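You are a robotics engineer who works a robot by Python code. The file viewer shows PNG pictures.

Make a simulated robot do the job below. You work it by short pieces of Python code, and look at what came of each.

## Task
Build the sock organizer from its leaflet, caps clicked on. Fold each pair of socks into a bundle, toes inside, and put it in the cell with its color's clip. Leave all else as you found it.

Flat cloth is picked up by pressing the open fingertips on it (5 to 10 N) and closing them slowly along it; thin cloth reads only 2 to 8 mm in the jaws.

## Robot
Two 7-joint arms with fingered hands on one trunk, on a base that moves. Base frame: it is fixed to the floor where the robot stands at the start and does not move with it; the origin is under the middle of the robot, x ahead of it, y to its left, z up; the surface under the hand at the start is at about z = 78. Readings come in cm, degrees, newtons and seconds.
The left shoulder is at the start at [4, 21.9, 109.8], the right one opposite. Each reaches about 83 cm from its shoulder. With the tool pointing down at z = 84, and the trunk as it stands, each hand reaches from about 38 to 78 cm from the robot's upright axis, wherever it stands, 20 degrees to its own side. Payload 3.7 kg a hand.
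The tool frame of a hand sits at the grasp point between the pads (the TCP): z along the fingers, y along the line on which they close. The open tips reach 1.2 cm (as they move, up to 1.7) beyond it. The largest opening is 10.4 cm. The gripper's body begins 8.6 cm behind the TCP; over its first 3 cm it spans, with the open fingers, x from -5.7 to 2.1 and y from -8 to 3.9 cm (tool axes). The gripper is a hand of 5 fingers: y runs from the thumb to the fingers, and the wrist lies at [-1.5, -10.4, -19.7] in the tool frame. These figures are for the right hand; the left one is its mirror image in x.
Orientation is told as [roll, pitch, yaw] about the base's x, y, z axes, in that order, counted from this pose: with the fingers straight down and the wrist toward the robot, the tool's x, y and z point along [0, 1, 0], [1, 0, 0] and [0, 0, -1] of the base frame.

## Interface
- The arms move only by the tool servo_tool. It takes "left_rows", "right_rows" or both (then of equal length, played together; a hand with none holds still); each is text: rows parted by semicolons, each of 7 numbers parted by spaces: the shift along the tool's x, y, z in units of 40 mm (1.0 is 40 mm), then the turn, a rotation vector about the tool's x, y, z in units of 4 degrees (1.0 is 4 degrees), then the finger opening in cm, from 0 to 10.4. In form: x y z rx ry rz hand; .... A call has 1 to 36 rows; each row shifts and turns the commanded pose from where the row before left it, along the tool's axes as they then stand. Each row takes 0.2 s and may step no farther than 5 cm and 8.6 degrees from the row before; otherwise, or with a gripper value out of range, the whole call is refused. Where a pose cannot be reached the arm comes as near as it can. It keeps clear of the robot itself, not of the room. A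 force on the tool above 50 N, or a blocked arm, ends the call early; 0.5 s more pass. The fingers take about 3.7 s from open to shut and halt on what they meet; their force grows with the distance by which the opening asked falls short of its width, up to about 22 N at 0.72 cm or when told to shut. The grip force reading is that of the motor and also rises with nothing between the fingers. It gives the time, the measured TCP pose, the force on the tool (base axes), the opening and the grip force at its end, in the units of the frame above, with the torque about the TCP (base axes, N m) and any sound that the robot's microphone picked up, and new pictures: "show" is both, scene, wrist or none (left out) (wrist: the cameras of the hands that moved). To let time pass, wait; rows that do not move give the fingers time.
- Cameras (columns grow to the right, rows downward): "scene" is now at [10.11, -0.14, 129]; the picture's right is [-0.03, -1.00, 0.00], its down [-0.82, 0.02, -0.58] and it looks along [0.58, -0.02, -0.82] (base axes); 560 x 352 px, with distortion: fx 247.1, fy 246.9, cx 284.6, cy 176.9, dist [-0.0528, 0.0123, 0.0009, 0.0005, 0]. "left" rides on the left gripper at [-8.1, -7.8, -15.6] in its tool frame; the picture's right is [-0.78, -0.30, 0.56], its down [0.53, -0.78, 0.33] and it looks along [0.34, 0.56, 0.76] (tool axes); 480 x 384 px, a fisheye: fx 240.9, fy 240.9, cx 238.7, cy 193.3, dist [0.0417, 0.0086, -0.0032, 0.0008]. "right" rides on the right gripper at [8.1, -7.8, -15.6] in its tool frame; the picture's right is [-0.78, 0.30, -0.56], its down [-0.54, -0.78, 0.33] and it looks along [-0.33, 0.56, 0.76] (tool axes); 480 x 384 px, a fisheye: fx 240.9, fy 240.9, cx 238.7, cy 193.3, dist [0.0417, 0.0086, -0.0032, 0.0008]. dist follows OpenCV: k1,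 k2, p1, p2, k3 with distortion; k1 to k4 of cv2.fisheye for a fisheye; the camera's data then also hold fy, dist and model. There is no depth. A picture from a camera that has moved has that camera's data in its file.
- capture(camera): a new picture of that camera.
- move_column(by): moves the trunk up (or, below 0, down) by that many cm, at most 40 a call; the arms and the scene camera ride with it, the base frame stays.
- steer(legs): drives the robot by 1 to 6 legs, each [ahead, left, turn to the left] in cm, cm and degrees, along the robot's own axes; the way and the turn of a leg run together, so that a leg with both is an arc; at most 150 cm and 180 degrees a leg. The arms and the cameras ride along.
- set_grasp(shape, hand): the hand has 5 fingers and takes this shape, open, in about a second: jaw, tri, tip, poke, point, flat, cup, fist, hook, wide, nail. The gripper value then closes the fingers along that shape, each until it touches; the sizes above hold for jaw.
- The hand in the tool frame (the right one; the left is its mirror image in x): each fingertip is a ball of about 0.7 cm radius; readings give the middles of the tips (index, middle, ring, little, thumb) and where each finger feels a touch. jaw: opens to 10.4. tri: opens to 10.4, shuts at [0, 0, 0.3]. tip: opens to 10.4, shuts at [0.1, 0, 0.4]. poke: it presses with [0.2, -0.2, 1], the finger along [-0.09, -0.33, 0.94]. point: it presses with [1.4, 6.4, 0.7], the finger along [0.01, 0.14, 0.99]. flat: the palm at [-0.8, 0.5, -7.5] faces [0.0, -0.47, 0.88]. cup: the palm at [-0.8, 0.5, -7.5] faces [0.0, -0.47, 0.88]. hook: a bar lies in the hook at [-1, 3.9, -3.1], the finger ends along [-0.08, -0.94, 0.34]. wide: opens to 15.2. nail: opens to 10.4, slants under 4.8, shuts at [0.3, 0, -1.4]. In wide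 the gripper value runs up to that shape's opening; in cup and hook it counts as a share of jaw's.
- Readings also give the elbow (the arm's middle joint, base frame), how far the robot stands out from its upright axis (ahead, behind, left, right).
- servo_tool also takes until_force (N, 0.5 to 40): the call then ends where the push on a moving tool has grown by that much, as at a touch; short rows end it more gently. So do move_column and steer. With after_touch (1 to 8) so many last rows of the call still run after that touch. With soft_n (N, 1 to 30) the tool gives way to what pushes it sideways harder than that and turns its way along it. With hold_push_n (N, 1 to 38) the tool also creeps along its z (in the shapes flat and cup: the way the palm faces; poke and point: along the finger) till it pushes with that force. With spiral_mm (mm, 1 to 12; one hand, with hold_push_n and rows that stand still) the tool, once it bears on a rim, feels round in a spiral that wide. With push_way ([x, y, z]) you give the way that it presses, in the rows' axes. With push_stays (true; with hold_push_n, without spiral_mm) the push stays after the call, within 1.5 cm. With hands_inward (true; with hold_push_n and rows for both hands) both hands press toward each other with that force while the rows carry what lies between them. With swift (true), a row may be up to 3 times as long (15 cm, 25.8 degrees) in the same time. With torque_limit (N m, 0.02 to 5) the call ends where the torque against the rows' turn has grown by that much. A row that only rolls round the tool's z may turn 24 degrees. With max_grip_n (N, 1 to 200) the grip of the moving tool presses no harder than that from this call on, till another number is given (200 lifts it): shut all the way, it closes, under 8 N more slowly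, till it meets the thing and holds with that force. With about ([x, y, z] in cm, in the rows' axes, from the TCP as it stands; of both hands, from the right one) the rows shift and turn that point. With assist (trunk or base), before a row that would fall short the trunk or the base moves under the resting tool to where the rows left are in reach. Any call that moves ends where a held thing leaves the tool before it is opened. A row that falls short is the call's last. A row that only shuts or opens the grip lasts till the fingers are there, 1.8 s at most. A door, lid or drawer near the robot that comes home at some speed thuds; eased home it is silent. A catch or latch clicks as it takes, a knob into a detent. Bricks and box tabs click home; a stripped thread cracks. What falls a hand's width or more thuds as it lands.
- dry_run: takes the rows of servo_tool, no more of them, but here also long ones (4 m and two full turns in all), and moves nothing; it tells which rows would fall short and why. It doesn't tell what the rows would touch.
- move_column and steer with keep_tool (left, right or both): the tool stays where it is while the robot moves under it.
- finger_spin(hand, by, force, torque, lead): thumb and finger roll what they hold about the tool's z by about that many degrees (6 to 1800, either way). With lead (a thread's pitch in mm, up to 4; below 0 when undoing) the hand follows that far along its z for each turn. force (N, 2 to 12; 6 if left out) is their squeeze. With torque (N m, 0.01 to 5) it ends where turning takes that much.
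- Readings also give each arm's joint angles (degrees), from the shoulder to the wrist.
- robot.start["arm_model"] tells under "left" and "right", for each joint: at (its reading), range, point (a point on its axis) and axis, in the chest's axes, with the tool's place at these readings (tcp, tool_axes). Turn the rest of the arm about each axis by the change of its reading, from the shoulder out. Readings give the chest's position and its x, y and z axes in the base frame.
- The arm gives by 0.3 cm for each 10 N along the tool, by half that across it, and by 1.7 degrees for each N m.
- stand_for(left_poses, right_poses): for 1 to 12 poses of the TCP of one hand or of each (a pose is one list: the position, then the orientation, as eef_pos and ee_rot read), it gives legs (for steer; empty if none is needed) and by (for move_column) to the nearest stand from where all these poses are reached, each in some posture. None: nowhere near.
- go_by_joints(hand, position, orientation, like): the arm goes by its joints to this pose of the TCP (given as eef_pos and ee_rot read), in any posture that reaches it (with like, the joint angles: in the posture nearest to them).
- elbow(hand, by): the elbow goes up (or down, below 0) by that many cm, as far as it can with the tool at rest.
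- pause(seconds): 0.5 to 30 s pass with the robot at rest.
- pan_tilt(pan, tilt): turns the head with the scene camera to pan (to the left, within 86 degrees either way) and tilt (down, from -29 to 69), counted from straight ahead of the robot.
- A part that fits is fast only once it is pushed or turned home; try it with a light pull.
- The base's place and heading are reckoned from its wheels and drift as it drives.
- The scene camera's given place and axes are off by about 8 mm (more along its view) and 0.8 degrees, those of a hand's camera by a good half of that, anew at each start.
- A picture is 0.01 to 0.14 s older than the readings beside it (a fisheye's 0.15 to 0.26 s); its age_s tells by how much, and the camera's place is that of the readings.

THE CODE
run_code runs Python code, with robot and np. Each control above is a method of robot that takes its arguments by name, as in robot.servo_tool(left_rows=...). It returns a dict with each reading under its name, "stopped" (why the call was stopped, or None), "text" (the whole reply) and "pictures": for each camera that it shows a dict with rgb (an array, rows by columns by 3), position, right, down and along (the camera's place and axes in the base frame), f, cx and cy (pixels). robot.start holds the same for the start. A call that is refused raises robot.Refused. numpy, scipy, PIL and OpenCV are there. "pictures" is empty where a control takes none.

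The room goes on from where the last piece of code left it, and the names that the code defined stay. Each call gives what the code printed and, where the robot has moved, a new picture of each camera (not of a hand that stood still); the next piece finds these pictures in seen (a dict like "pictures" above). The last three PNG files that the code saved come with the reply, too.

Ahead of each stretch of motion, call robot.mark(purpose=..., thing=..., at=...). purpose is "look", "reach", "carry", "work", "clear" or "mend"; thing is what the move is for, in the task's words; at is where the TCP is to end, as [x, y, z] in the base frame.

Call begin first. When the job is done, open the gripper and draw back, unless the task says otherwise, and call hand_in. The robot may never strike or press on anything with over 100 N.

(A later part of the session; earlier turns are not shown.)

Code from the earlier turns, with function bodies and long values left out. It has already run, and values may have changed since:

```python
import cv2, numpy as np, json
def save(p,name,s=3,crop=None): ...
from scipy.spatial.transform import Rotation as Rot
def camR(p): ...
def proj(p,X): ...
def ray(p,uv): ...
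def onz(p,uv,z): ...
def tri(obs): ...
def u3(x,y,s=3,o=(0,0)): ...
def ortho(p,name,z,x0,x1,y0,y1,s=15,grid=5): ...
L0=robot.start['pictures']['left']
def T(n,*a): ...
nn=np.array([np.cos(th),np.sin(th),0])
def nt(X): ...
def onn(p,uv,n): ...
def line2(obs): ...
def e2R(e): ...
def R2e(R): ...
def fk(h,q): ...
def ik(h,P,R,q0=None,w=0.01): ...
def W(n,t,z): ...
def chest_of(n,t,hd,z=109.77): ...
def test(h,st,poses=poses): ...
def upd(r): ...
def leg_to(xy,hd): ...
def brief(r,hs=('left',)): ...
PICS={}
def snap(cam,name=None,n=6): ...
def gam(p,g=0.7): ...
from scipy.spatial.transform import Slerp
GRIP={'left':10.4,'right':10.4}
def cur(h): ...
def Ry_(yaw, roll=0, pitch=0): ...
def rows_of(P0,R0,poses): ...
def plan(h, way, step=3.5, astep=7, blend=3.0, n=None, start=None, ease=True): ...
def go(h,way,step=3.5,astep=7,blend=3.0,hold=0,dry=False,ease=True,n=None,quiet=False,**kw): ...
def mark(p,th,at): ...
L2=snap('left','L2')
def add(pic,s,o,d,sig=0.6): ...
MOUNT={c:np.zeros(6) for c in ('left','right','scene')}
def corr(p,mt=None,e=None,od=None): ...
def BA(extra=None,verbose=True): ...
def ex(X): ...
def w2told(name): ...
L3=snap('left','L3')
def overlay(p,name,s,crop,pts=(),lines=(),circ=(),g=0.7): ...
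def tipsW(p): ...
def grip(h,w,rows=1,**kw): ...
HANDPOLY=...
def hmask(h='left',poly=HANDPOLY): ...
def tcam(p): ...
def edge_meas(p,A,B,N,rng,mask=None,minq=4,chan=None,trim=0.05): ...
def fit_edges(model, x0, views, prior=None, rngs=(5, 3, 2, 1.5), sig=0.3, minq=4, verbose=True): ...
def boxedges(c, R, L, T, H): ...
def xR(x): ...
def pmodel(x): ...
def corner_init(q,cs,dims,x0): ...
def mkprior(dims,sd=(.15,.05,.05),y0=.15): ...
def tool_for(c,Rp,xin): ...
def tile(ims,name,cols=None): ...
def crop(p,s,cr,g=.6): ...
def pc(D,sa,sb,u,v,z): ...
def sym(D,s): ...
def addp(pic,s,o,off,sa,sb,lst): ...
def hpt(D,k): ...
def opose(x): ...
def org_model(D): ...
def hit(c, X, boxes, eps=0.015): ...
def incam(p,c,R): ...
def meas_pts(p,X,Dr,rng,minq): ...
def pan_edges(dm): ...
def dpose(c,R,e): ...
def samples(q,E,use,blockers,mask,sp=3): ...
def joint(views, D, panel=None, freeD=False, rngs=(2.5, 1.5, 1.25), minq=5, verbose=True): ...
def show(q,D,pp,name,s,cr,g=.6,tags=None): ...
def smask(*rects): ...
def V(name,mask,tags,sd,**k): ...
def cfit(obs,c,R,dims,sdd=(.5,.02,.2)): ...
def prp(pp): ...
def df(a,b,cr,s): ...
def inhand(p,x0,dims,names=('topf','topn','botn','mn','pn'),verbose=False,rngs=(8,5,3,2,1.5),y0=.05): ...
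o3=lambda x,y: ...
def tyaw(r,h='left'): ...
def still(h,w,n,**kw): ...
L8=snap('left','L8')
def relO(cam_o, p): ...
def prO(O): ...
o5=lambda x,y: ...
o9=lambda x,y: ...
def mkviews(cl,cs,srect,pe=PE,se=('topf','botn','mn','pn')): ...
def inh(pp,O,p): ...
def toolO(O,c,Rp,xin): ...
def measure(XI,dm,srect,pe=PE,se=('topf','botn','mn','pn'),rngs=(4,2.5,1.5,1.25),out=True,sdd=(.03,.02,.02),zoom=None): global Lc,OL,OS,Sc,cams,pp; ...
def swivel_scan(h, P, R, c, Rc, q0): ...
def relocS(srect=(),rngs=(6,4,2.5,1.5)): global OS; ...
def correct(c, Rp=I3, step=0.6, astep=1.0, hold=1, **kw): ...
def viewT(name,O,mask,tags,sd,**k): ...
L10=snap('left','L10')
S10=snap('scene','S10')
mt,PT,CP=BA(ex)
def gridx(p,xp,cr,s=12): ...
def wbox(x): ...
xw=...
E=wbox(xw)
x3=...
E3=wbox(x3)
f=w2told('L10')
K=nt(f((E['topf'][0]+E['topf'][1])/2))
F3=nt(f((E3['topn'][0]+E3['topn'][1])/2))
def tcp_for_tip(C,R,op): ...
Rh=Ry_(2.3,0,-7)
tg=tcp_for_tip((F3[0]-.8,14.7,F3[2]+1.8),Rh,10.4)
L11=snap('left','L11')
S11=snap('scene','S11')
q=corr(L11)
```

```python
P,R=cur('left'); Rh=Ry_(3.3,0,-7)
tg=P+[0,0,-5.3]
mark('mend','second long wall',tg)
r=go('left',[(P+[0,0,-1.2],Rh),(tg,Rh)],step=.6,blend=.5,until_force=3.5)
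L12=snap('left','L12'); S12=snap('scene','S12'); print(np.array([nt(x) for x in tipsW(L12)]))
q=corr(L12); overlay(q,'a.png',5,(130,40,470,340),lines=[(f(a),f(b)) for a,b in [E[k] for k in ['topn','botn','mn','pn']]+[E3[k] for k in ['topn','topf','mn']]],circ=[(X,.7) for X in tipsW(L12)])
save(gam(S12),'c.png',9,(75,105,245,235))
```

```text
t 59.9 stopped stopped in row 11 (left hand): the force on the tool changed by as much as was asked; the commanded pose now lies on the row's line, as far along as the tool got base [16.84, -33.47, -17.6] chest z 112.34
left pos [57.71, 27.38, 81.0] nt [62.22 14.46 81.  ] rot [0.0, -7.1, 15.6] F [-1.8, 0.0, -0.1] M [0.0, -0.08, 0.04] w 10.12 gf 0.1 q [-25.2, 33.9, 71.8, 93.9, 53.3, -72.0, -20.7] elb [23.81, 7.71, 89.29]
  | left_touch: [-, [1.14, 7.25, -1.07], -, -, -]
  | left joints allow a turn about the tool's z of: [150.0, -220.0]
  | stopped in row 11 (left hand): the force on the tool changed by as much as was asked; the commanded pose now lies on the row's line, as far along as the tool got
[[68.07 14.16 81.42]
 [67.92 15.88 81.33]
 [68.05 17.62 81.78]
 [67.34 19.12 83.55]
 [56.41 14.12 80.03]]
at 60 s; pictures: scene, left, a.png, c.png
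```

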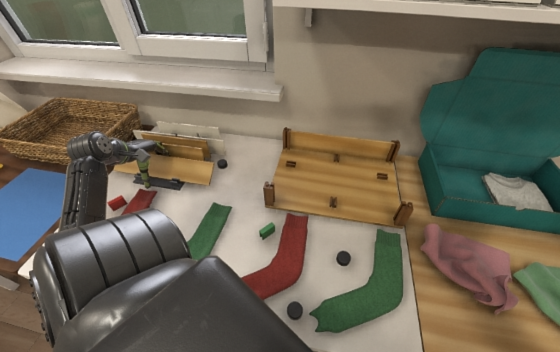

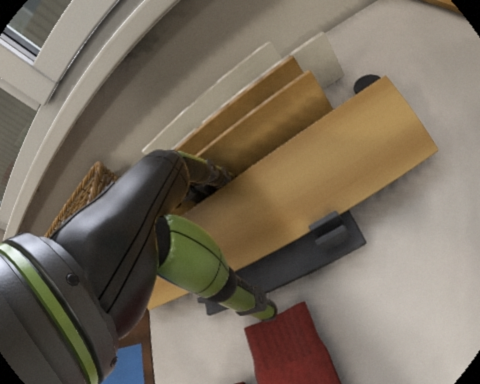

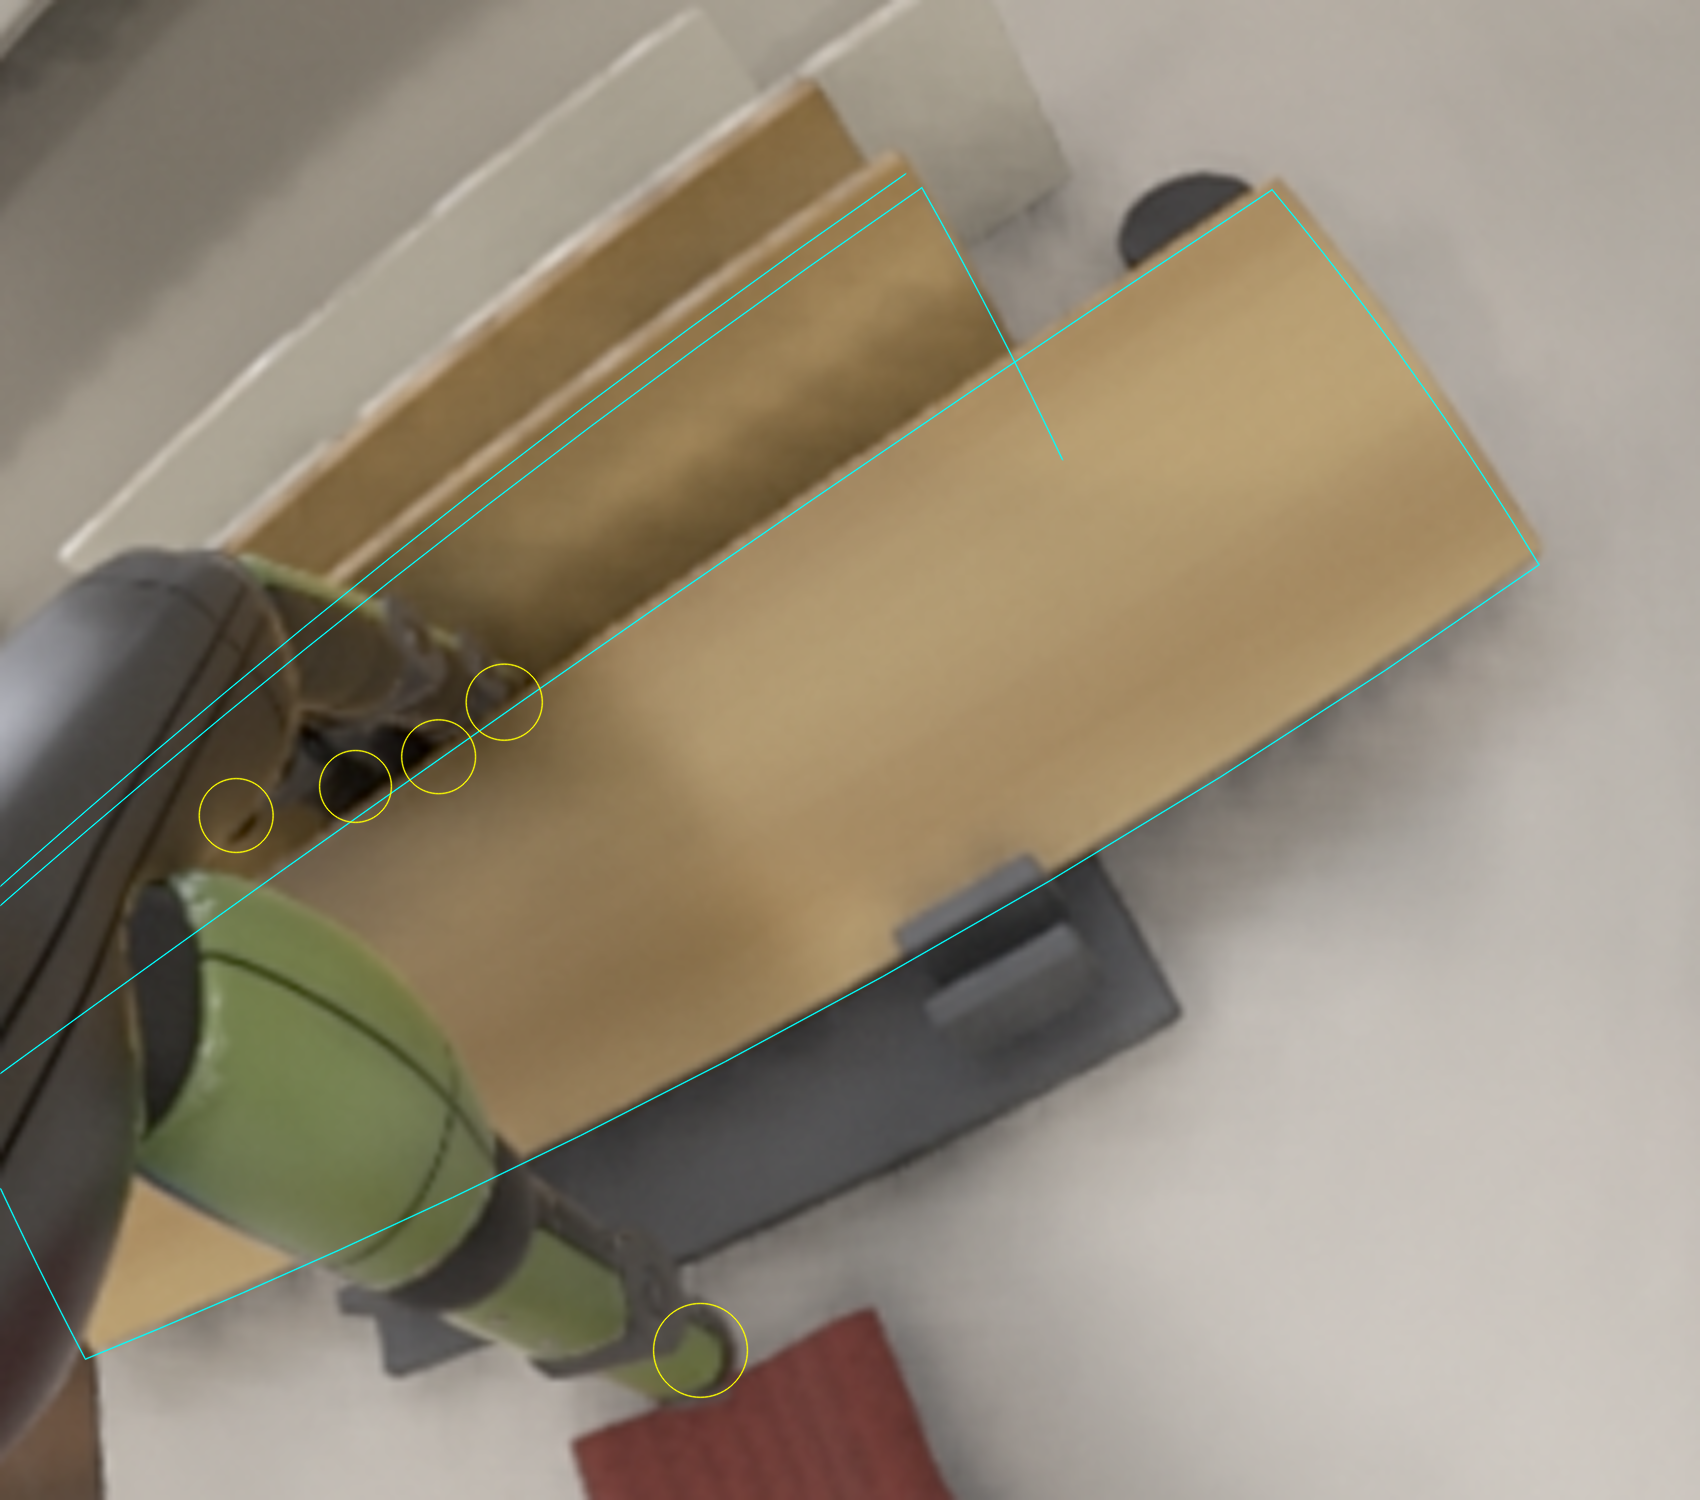

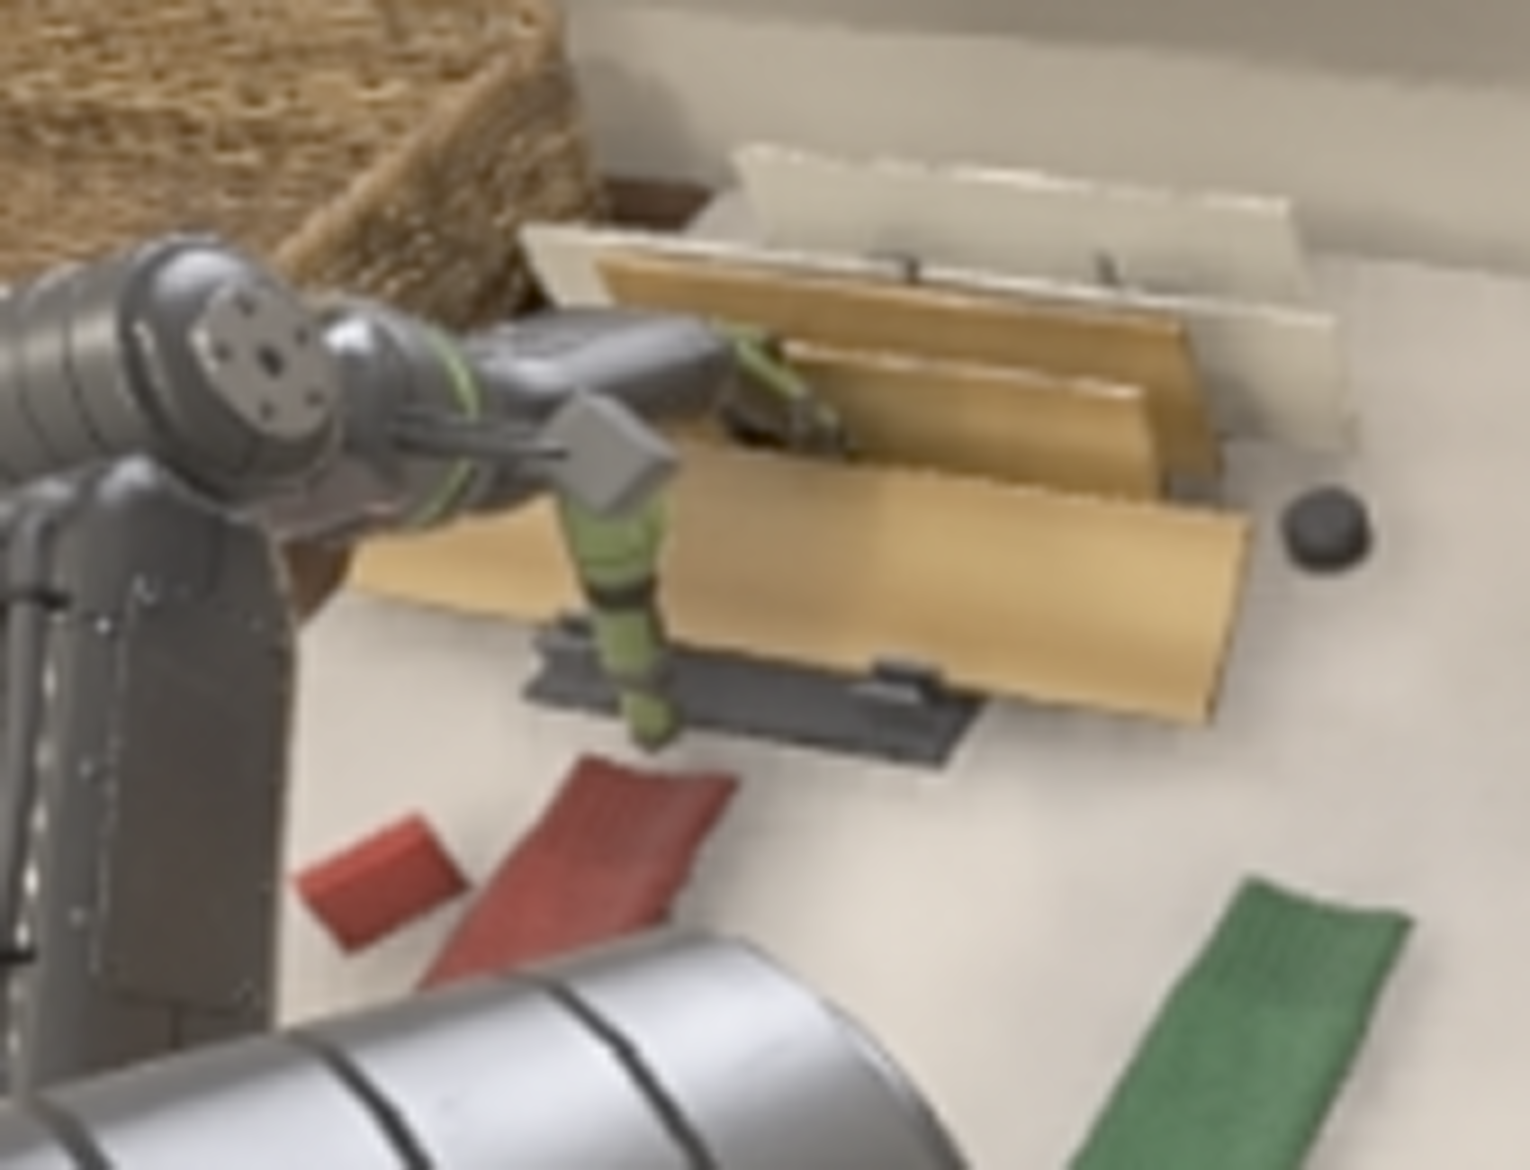

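```python
P,R=cur('left'); d=lambda n,z:P+nn*n+np.array([0,0,z])
mark('mend','second long wall',d(-2.3,1.15))
r=go('left',[(d(-.3,-.05),R),(d(-.85,.45),R),(d(-1.5,.9),R),(d(-2.3,1.15),R)],step=.3,blend=.1,until_force=6)
L13=snap('left','L13'); S13=snap('scene','S13'); print(np.array([nt(x) for x in tipsW(L13)]))
q=corr(L13); overlay(q,'a.png',5,(130,40,470,340),circ=[(X,.7) for X in tipsW(L13)])
save(gam(S13),'c.png',9,(75,105,245,235))
```

```text
t 62.6 stopped None base [16.84, -33.47, -17.6] chest z 112.37
left pos [55.67, 26.86, 82.41] nt [60.11 14.38 82.41] rot [0.0, -7.3, 15.6] F [2.0, 0.2, 2.8] M [0.04, -0.13, 0.01] w 10.3 gf 0.2 q [-27.6, 31.9, 75.4, 98.3, 55.0, -74.5, -20.5] elb [22.19, 7.31, 89.2]
  | left_touch: [[-0.58, 4.86, -0.14], -, -, -, -]
  | left joints allow a turn about the tool's z of: [160.0, -240.0]
[[65.89 14.16 82.81]
 [66.01 15.81 82.77]
 [65.94 17.54 83.21]
 [65.23 19.05 84.97]
 [54.31 14.05 81.42]]
at 63 s; pictures: scene, left, a.png, c.png
```

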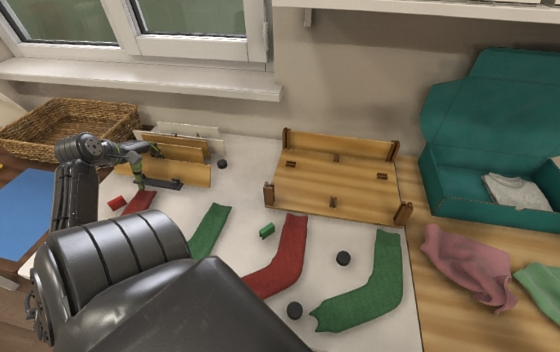

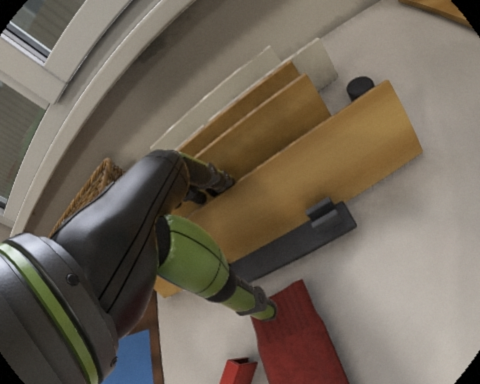

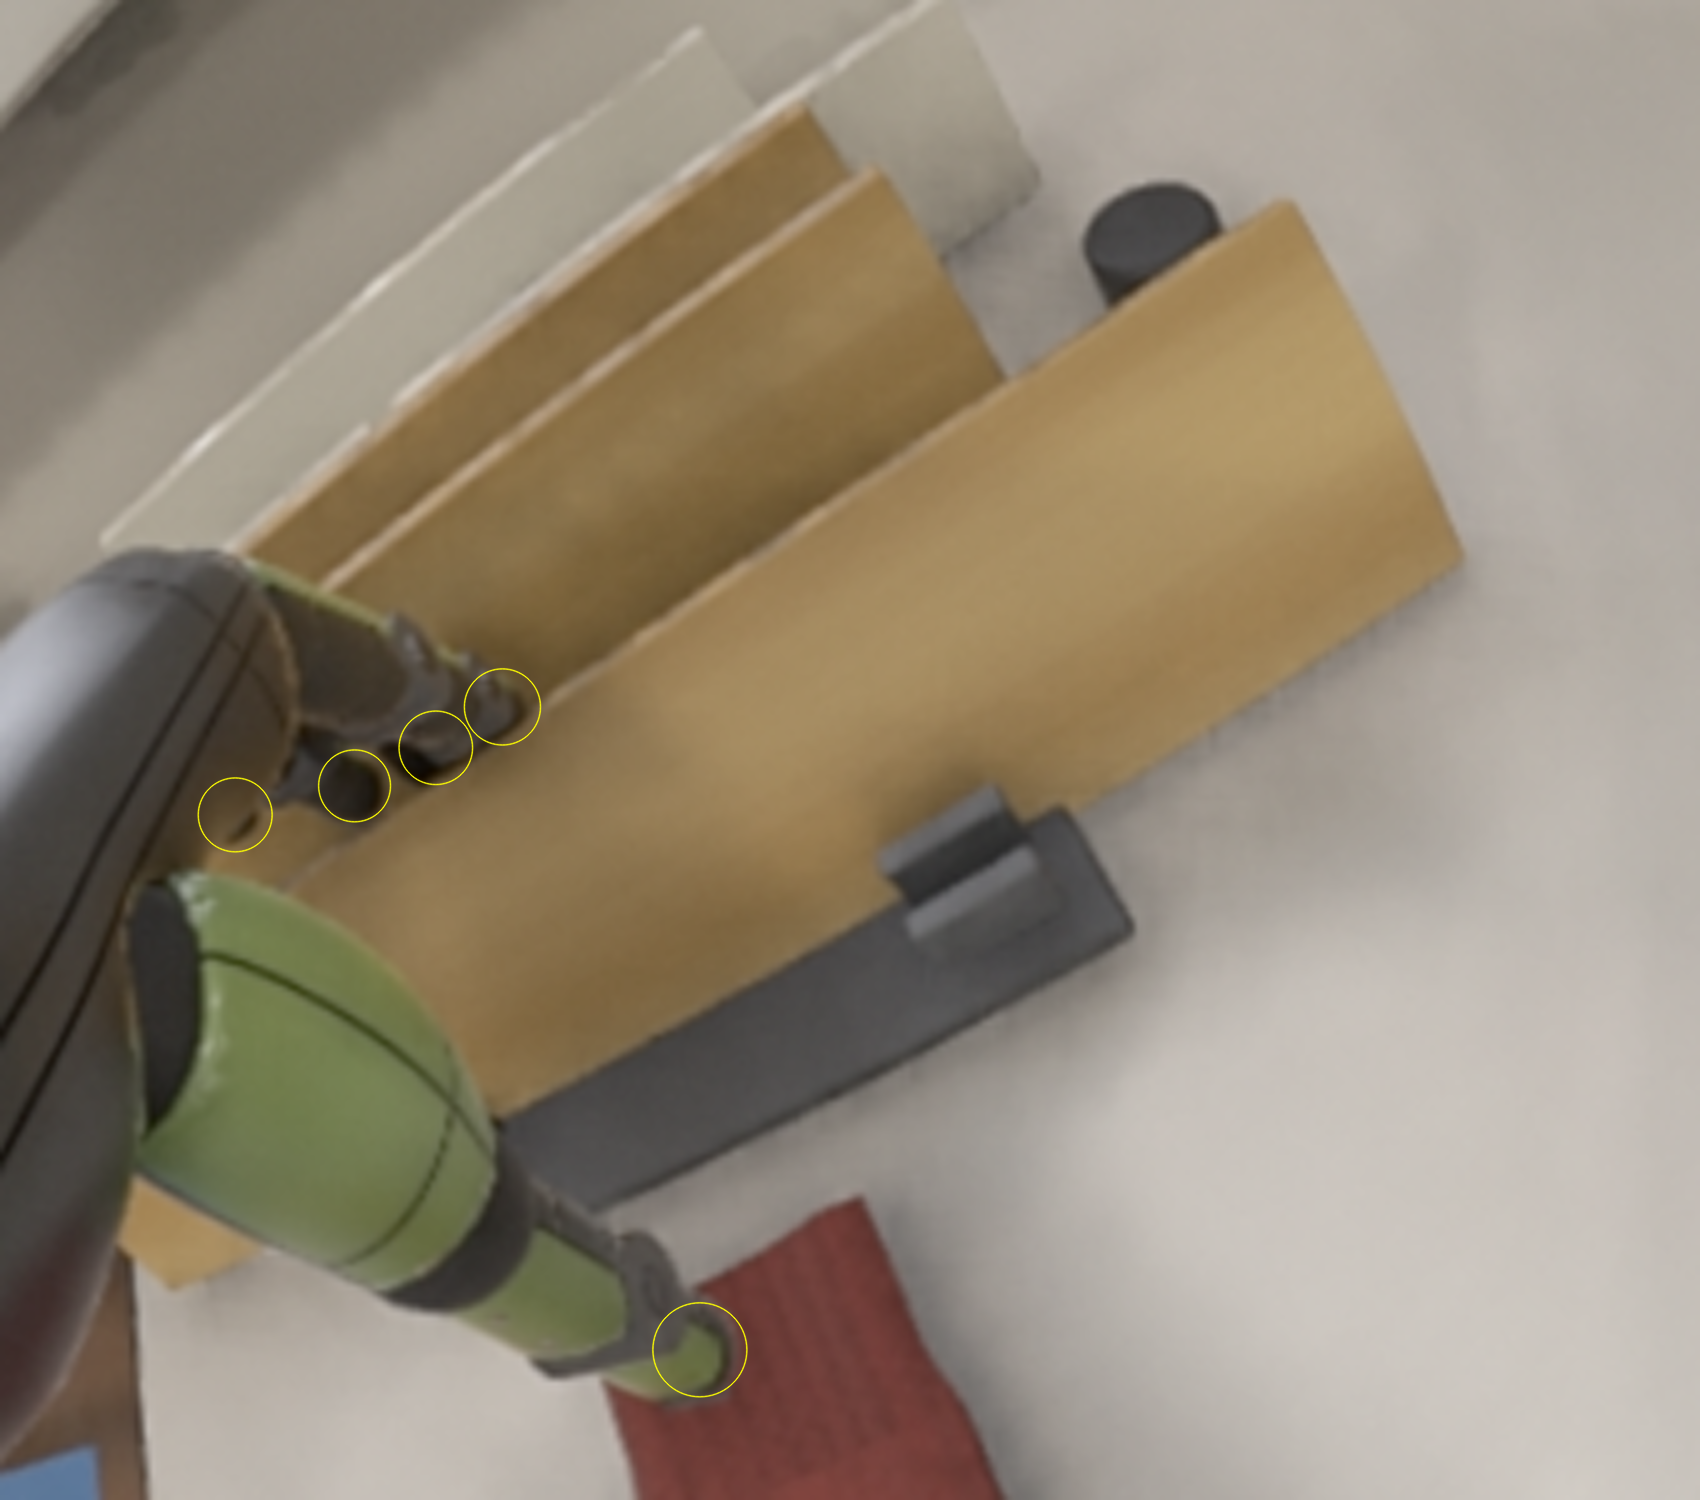

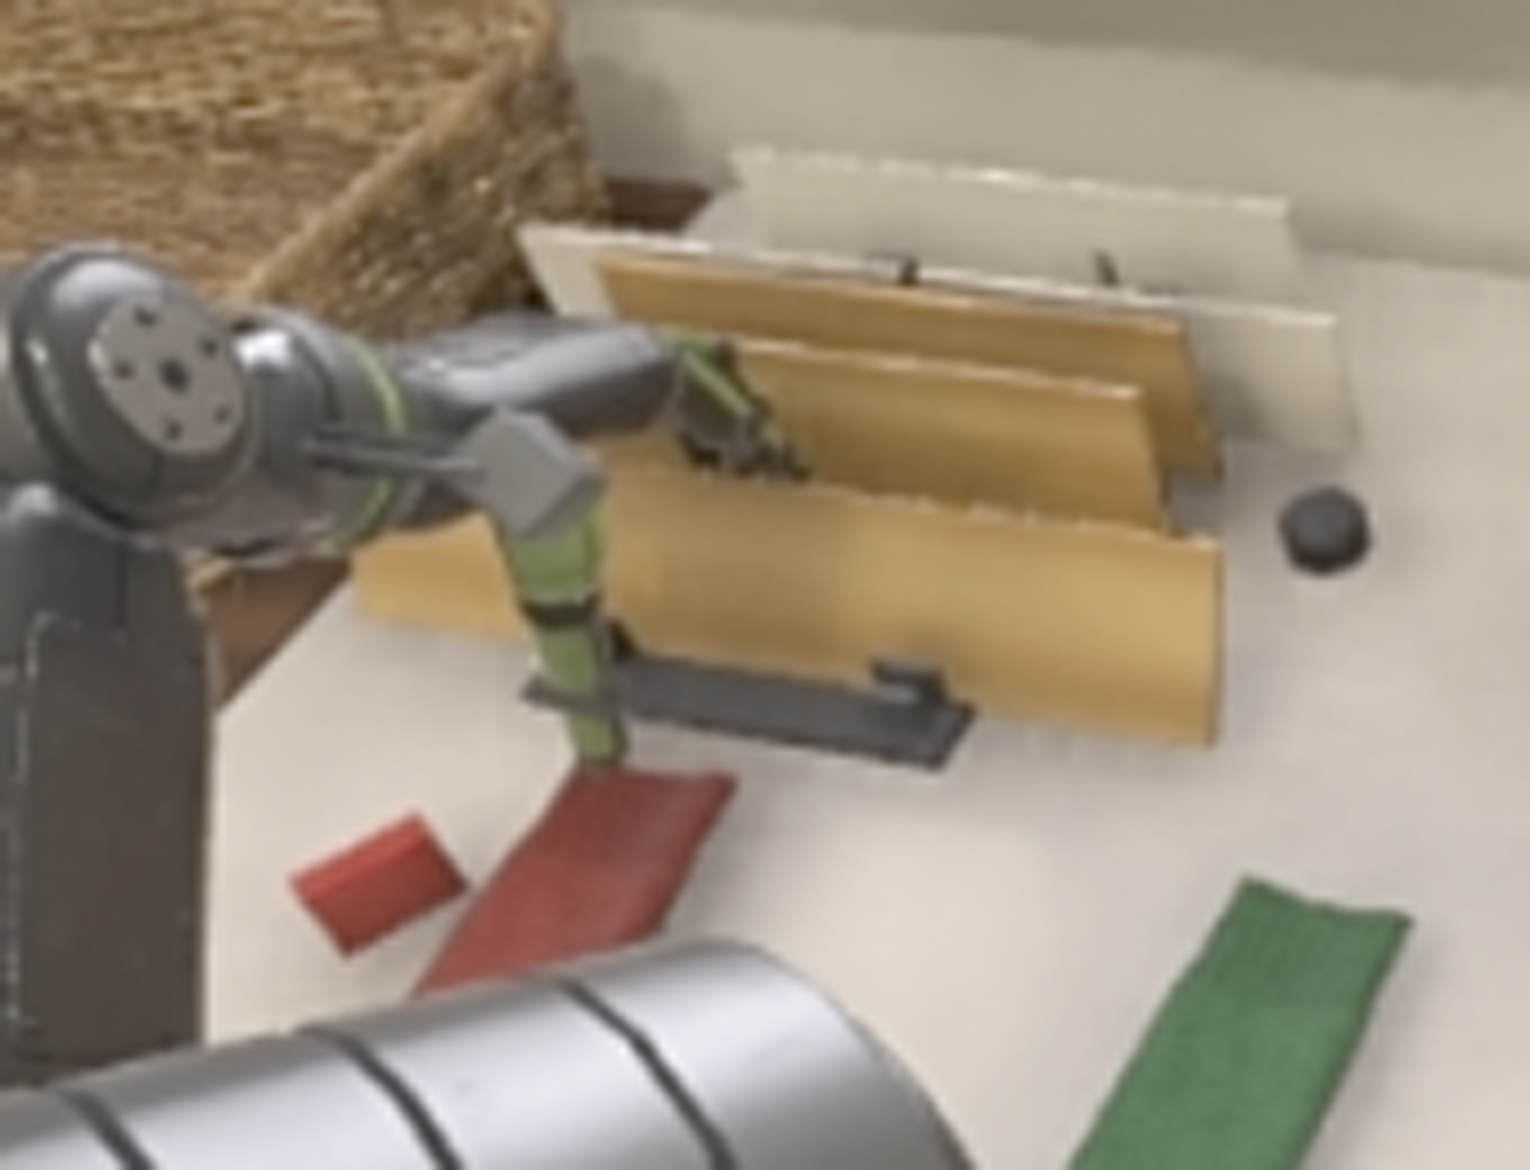

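```python
way=[]
for C,op,pt,yw in [((64.95,83.1),8.2,-6,3.3),((63.8,83.0),5.6,-4,2.5),((62.85,82.6),3.0,-2,1.5),((62.55,82.1),1.5,0,1.0)]:
    R=Ry_(yw,0,pt); way.append((tcp_for_tip((C[0],14.65,C[1]),R,op),R,op)); print(nt(way[-1][0]))
P0,R0_=cur('left'); ps=[]; prev=(P0,R0_,10.4)
for w_,k in zip(way,(6,6,6,5)):
    sl=Slerp([0,1],Rot.from_matrix([prev[1],w_[1]]))
    for i in range(1,k+1):
        a=i/k; ps.append((prev[0]*(1-a)+w_[0]*a,sl(a).as_matrix(),prev[2]*(1-a)+w_[2]*a))
    prev=w_
mark('mend','second long wall',way[-1][0])
r=upd(robot.servo_tool(left_rows=rows_of(P0,R0_,ps+[ps[-1]]),until_force=8)); GRIP['left']=1.5; brief(r)
L14=snap('left','L14'); S14=snap('scene','S14'); print(np.array([nt(x) for x in tipsW(L14)]))
q=corr(L14); overlay(q,'a.png',5,(130,40,470,340),circ=[(X,.7) for X in tipsW(L14)])
save(gam(S14),'c.png',9,(75,105,245,235))
```

```text
[60.15 14.37 82.95]
[60.29 14.5  83.1 ]
[60.64 14.59 82.87]
[61.1  14.62 82.45]
t 67.9 stopped None base [16.84, -33.47, -17.6] chest z 112.36
left pos [56.59, 27.33, 82.3] nt [61.11 14.65 82.3 ] rot [0.0, 0.2, 13.6] F [0.0, -0.1, 0.2] M [0.02, -0.04, 0.03] w 1.48 gf 6.0 q [-28.1, 39.1, 72.0, 92.3, 54.9, -79.5, -18.7] elb [24.21, 9.88, 91.5]
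  | left_touch: [[-0.51, 0.72, 0.5], -, [2.7, 0.6, 0.16], -, [-0.14, -0.23, -0.1]]
  | left joints allow a turn about the tool's z of: [100.0, -100.0]
[[62.34 14.11 81.95]
 [62.42 15.8  82.03]
 [62.25 17.33 82.3 ]
 [62.32 18.83 83.54]
 [60.39 14.56 82.16]]
at 69 s; pictures: scene, left, a.png, c.png
```

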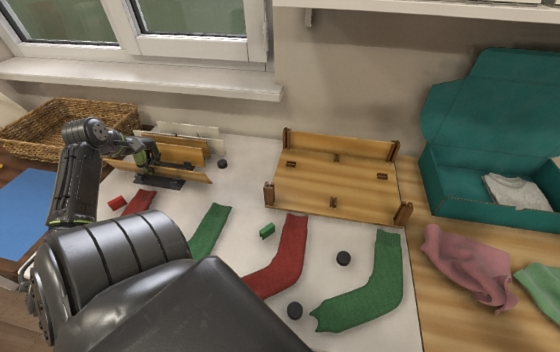

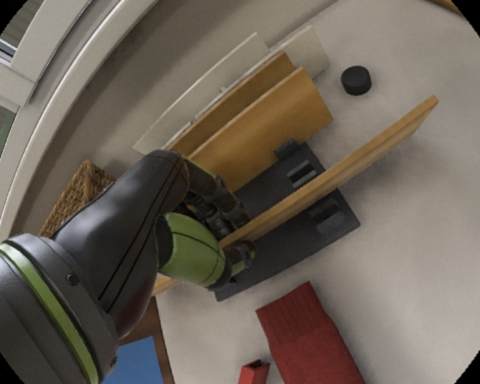

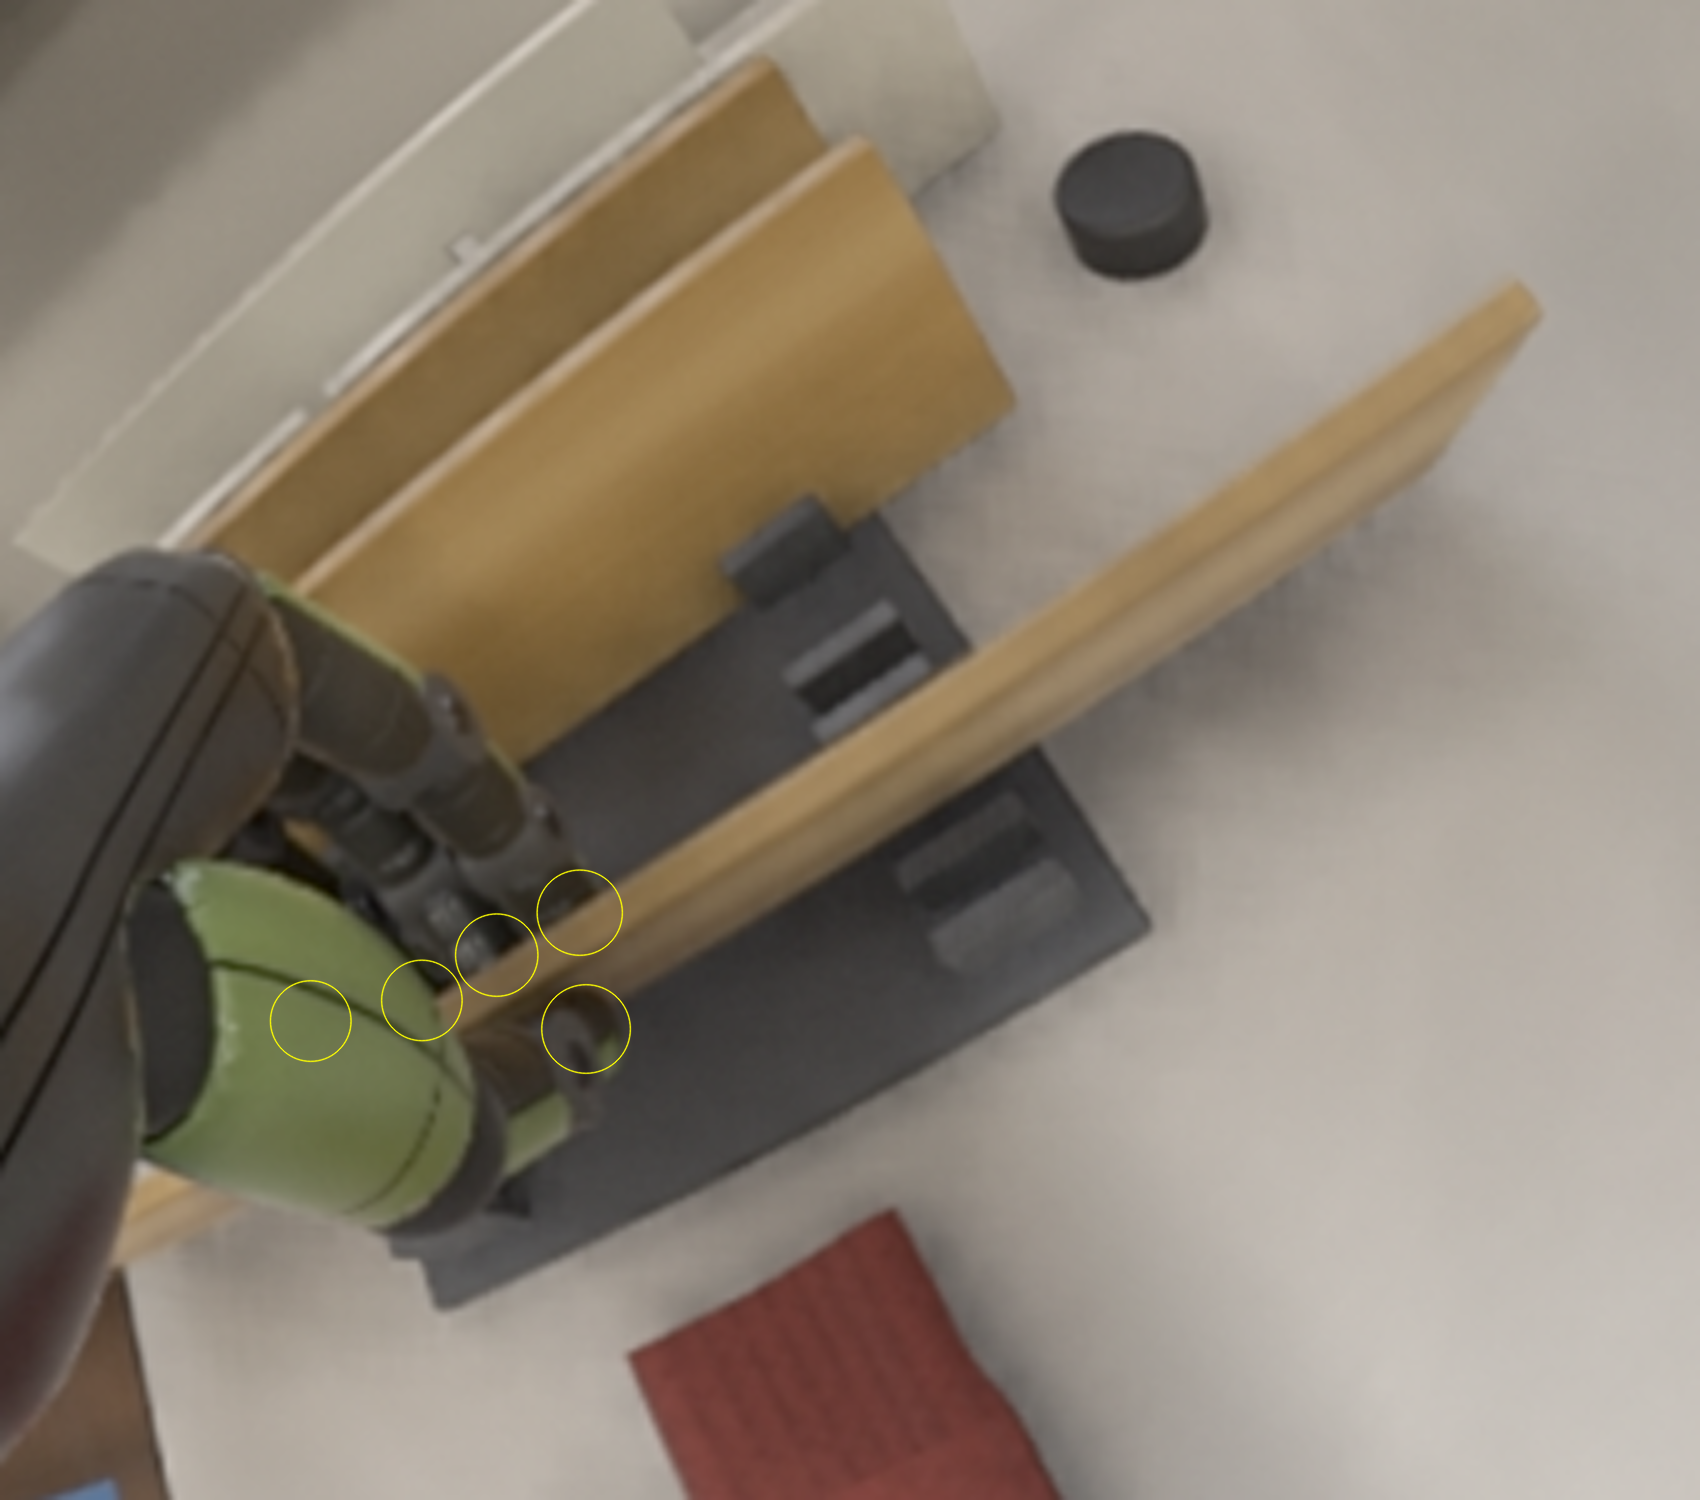

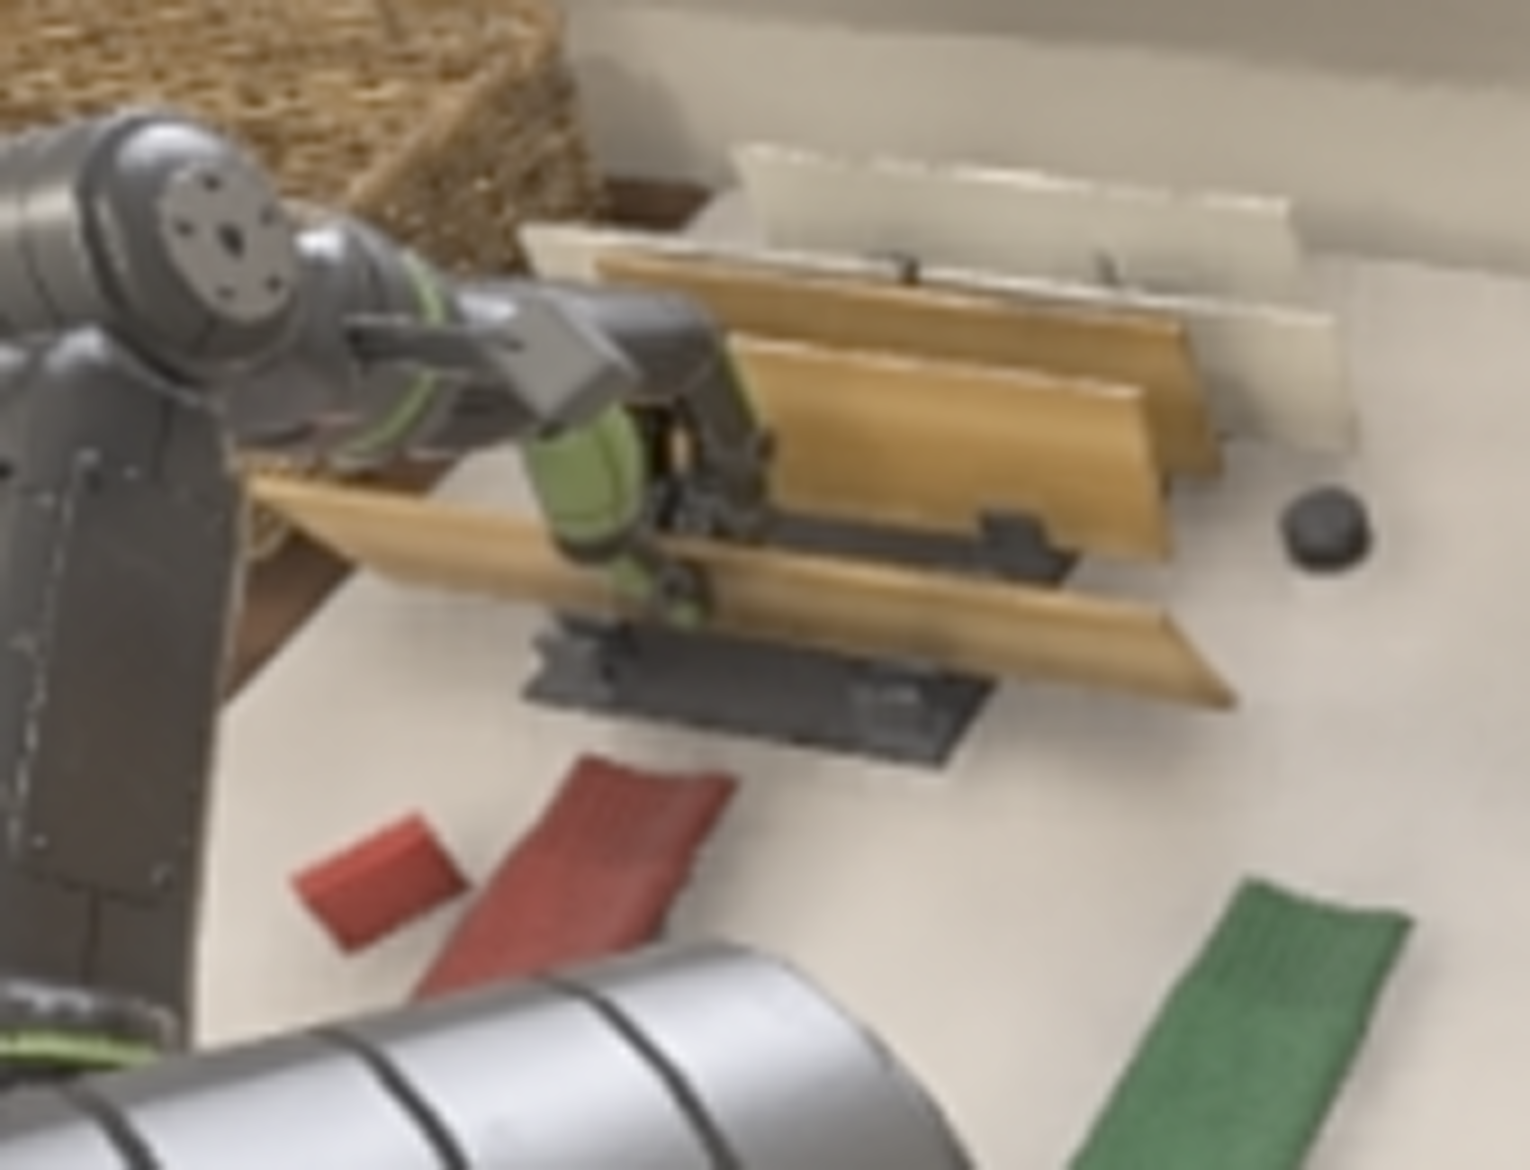

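```python
dimsT=np.array([33.05,.5,7.0])
o5=lambda x,y:u3(x,y,5,(130,40))
x=corner_init(tcam(L14),[((-1,-1,-1),o5(1544,314)),((-1,1,-1),o5(1520,281)),((-1,-1,1),o5(1436,463))],dimsT,np.array([0,.3,1.3,-15,0,0.]))
x=fit_edges(pmodel,x,[(tcam(L14),['topf','topn','botn','mn'],hmask())],lambda x:np.r_[(x[6:]-dimsT)/.02,((np.array([0,.25,.2])-x[:3])@xR(x)[:,1])/.05,x[4]/.5],rngs=(3,2,1.5)); print(x)
E_=pmodel(x)
for k in ['topn','botn','botf']: print(k,nt(L14['tcp']+L14['R']@((E_[k][0]+E_[k][1])/2)))
overlay(tcam(L14),'a.png',5,(130,40,470,340),lines=[E_[k] for k in ['topf','topn','botn','mn','pn','mtop']]);
```

```text
init [ -0.3    0.7    1.76 -18.63  -3.35   0.13] [ 0.2 -0.1 -0.2  0.2 -0.   0.  -0. ]
topf:14/0.02/0.45 topn:14/0.03/0.40 botn:19/-0.02/0.27 mn:14/-0.02/0.16
sd [0.17 0.12 0.25 0.15 0.44 0.15 0.02 0.01 0.02]
[ -0.07   0.4    0.6  -17.76   0.14   0.01  33.05   0.49   7.  ]
topn [60.22 14.55 84.96]
botn [62.33 14.62 78.28]
botf [62.81 14.63 78.43]
at 69 s; pictures: a.png
```

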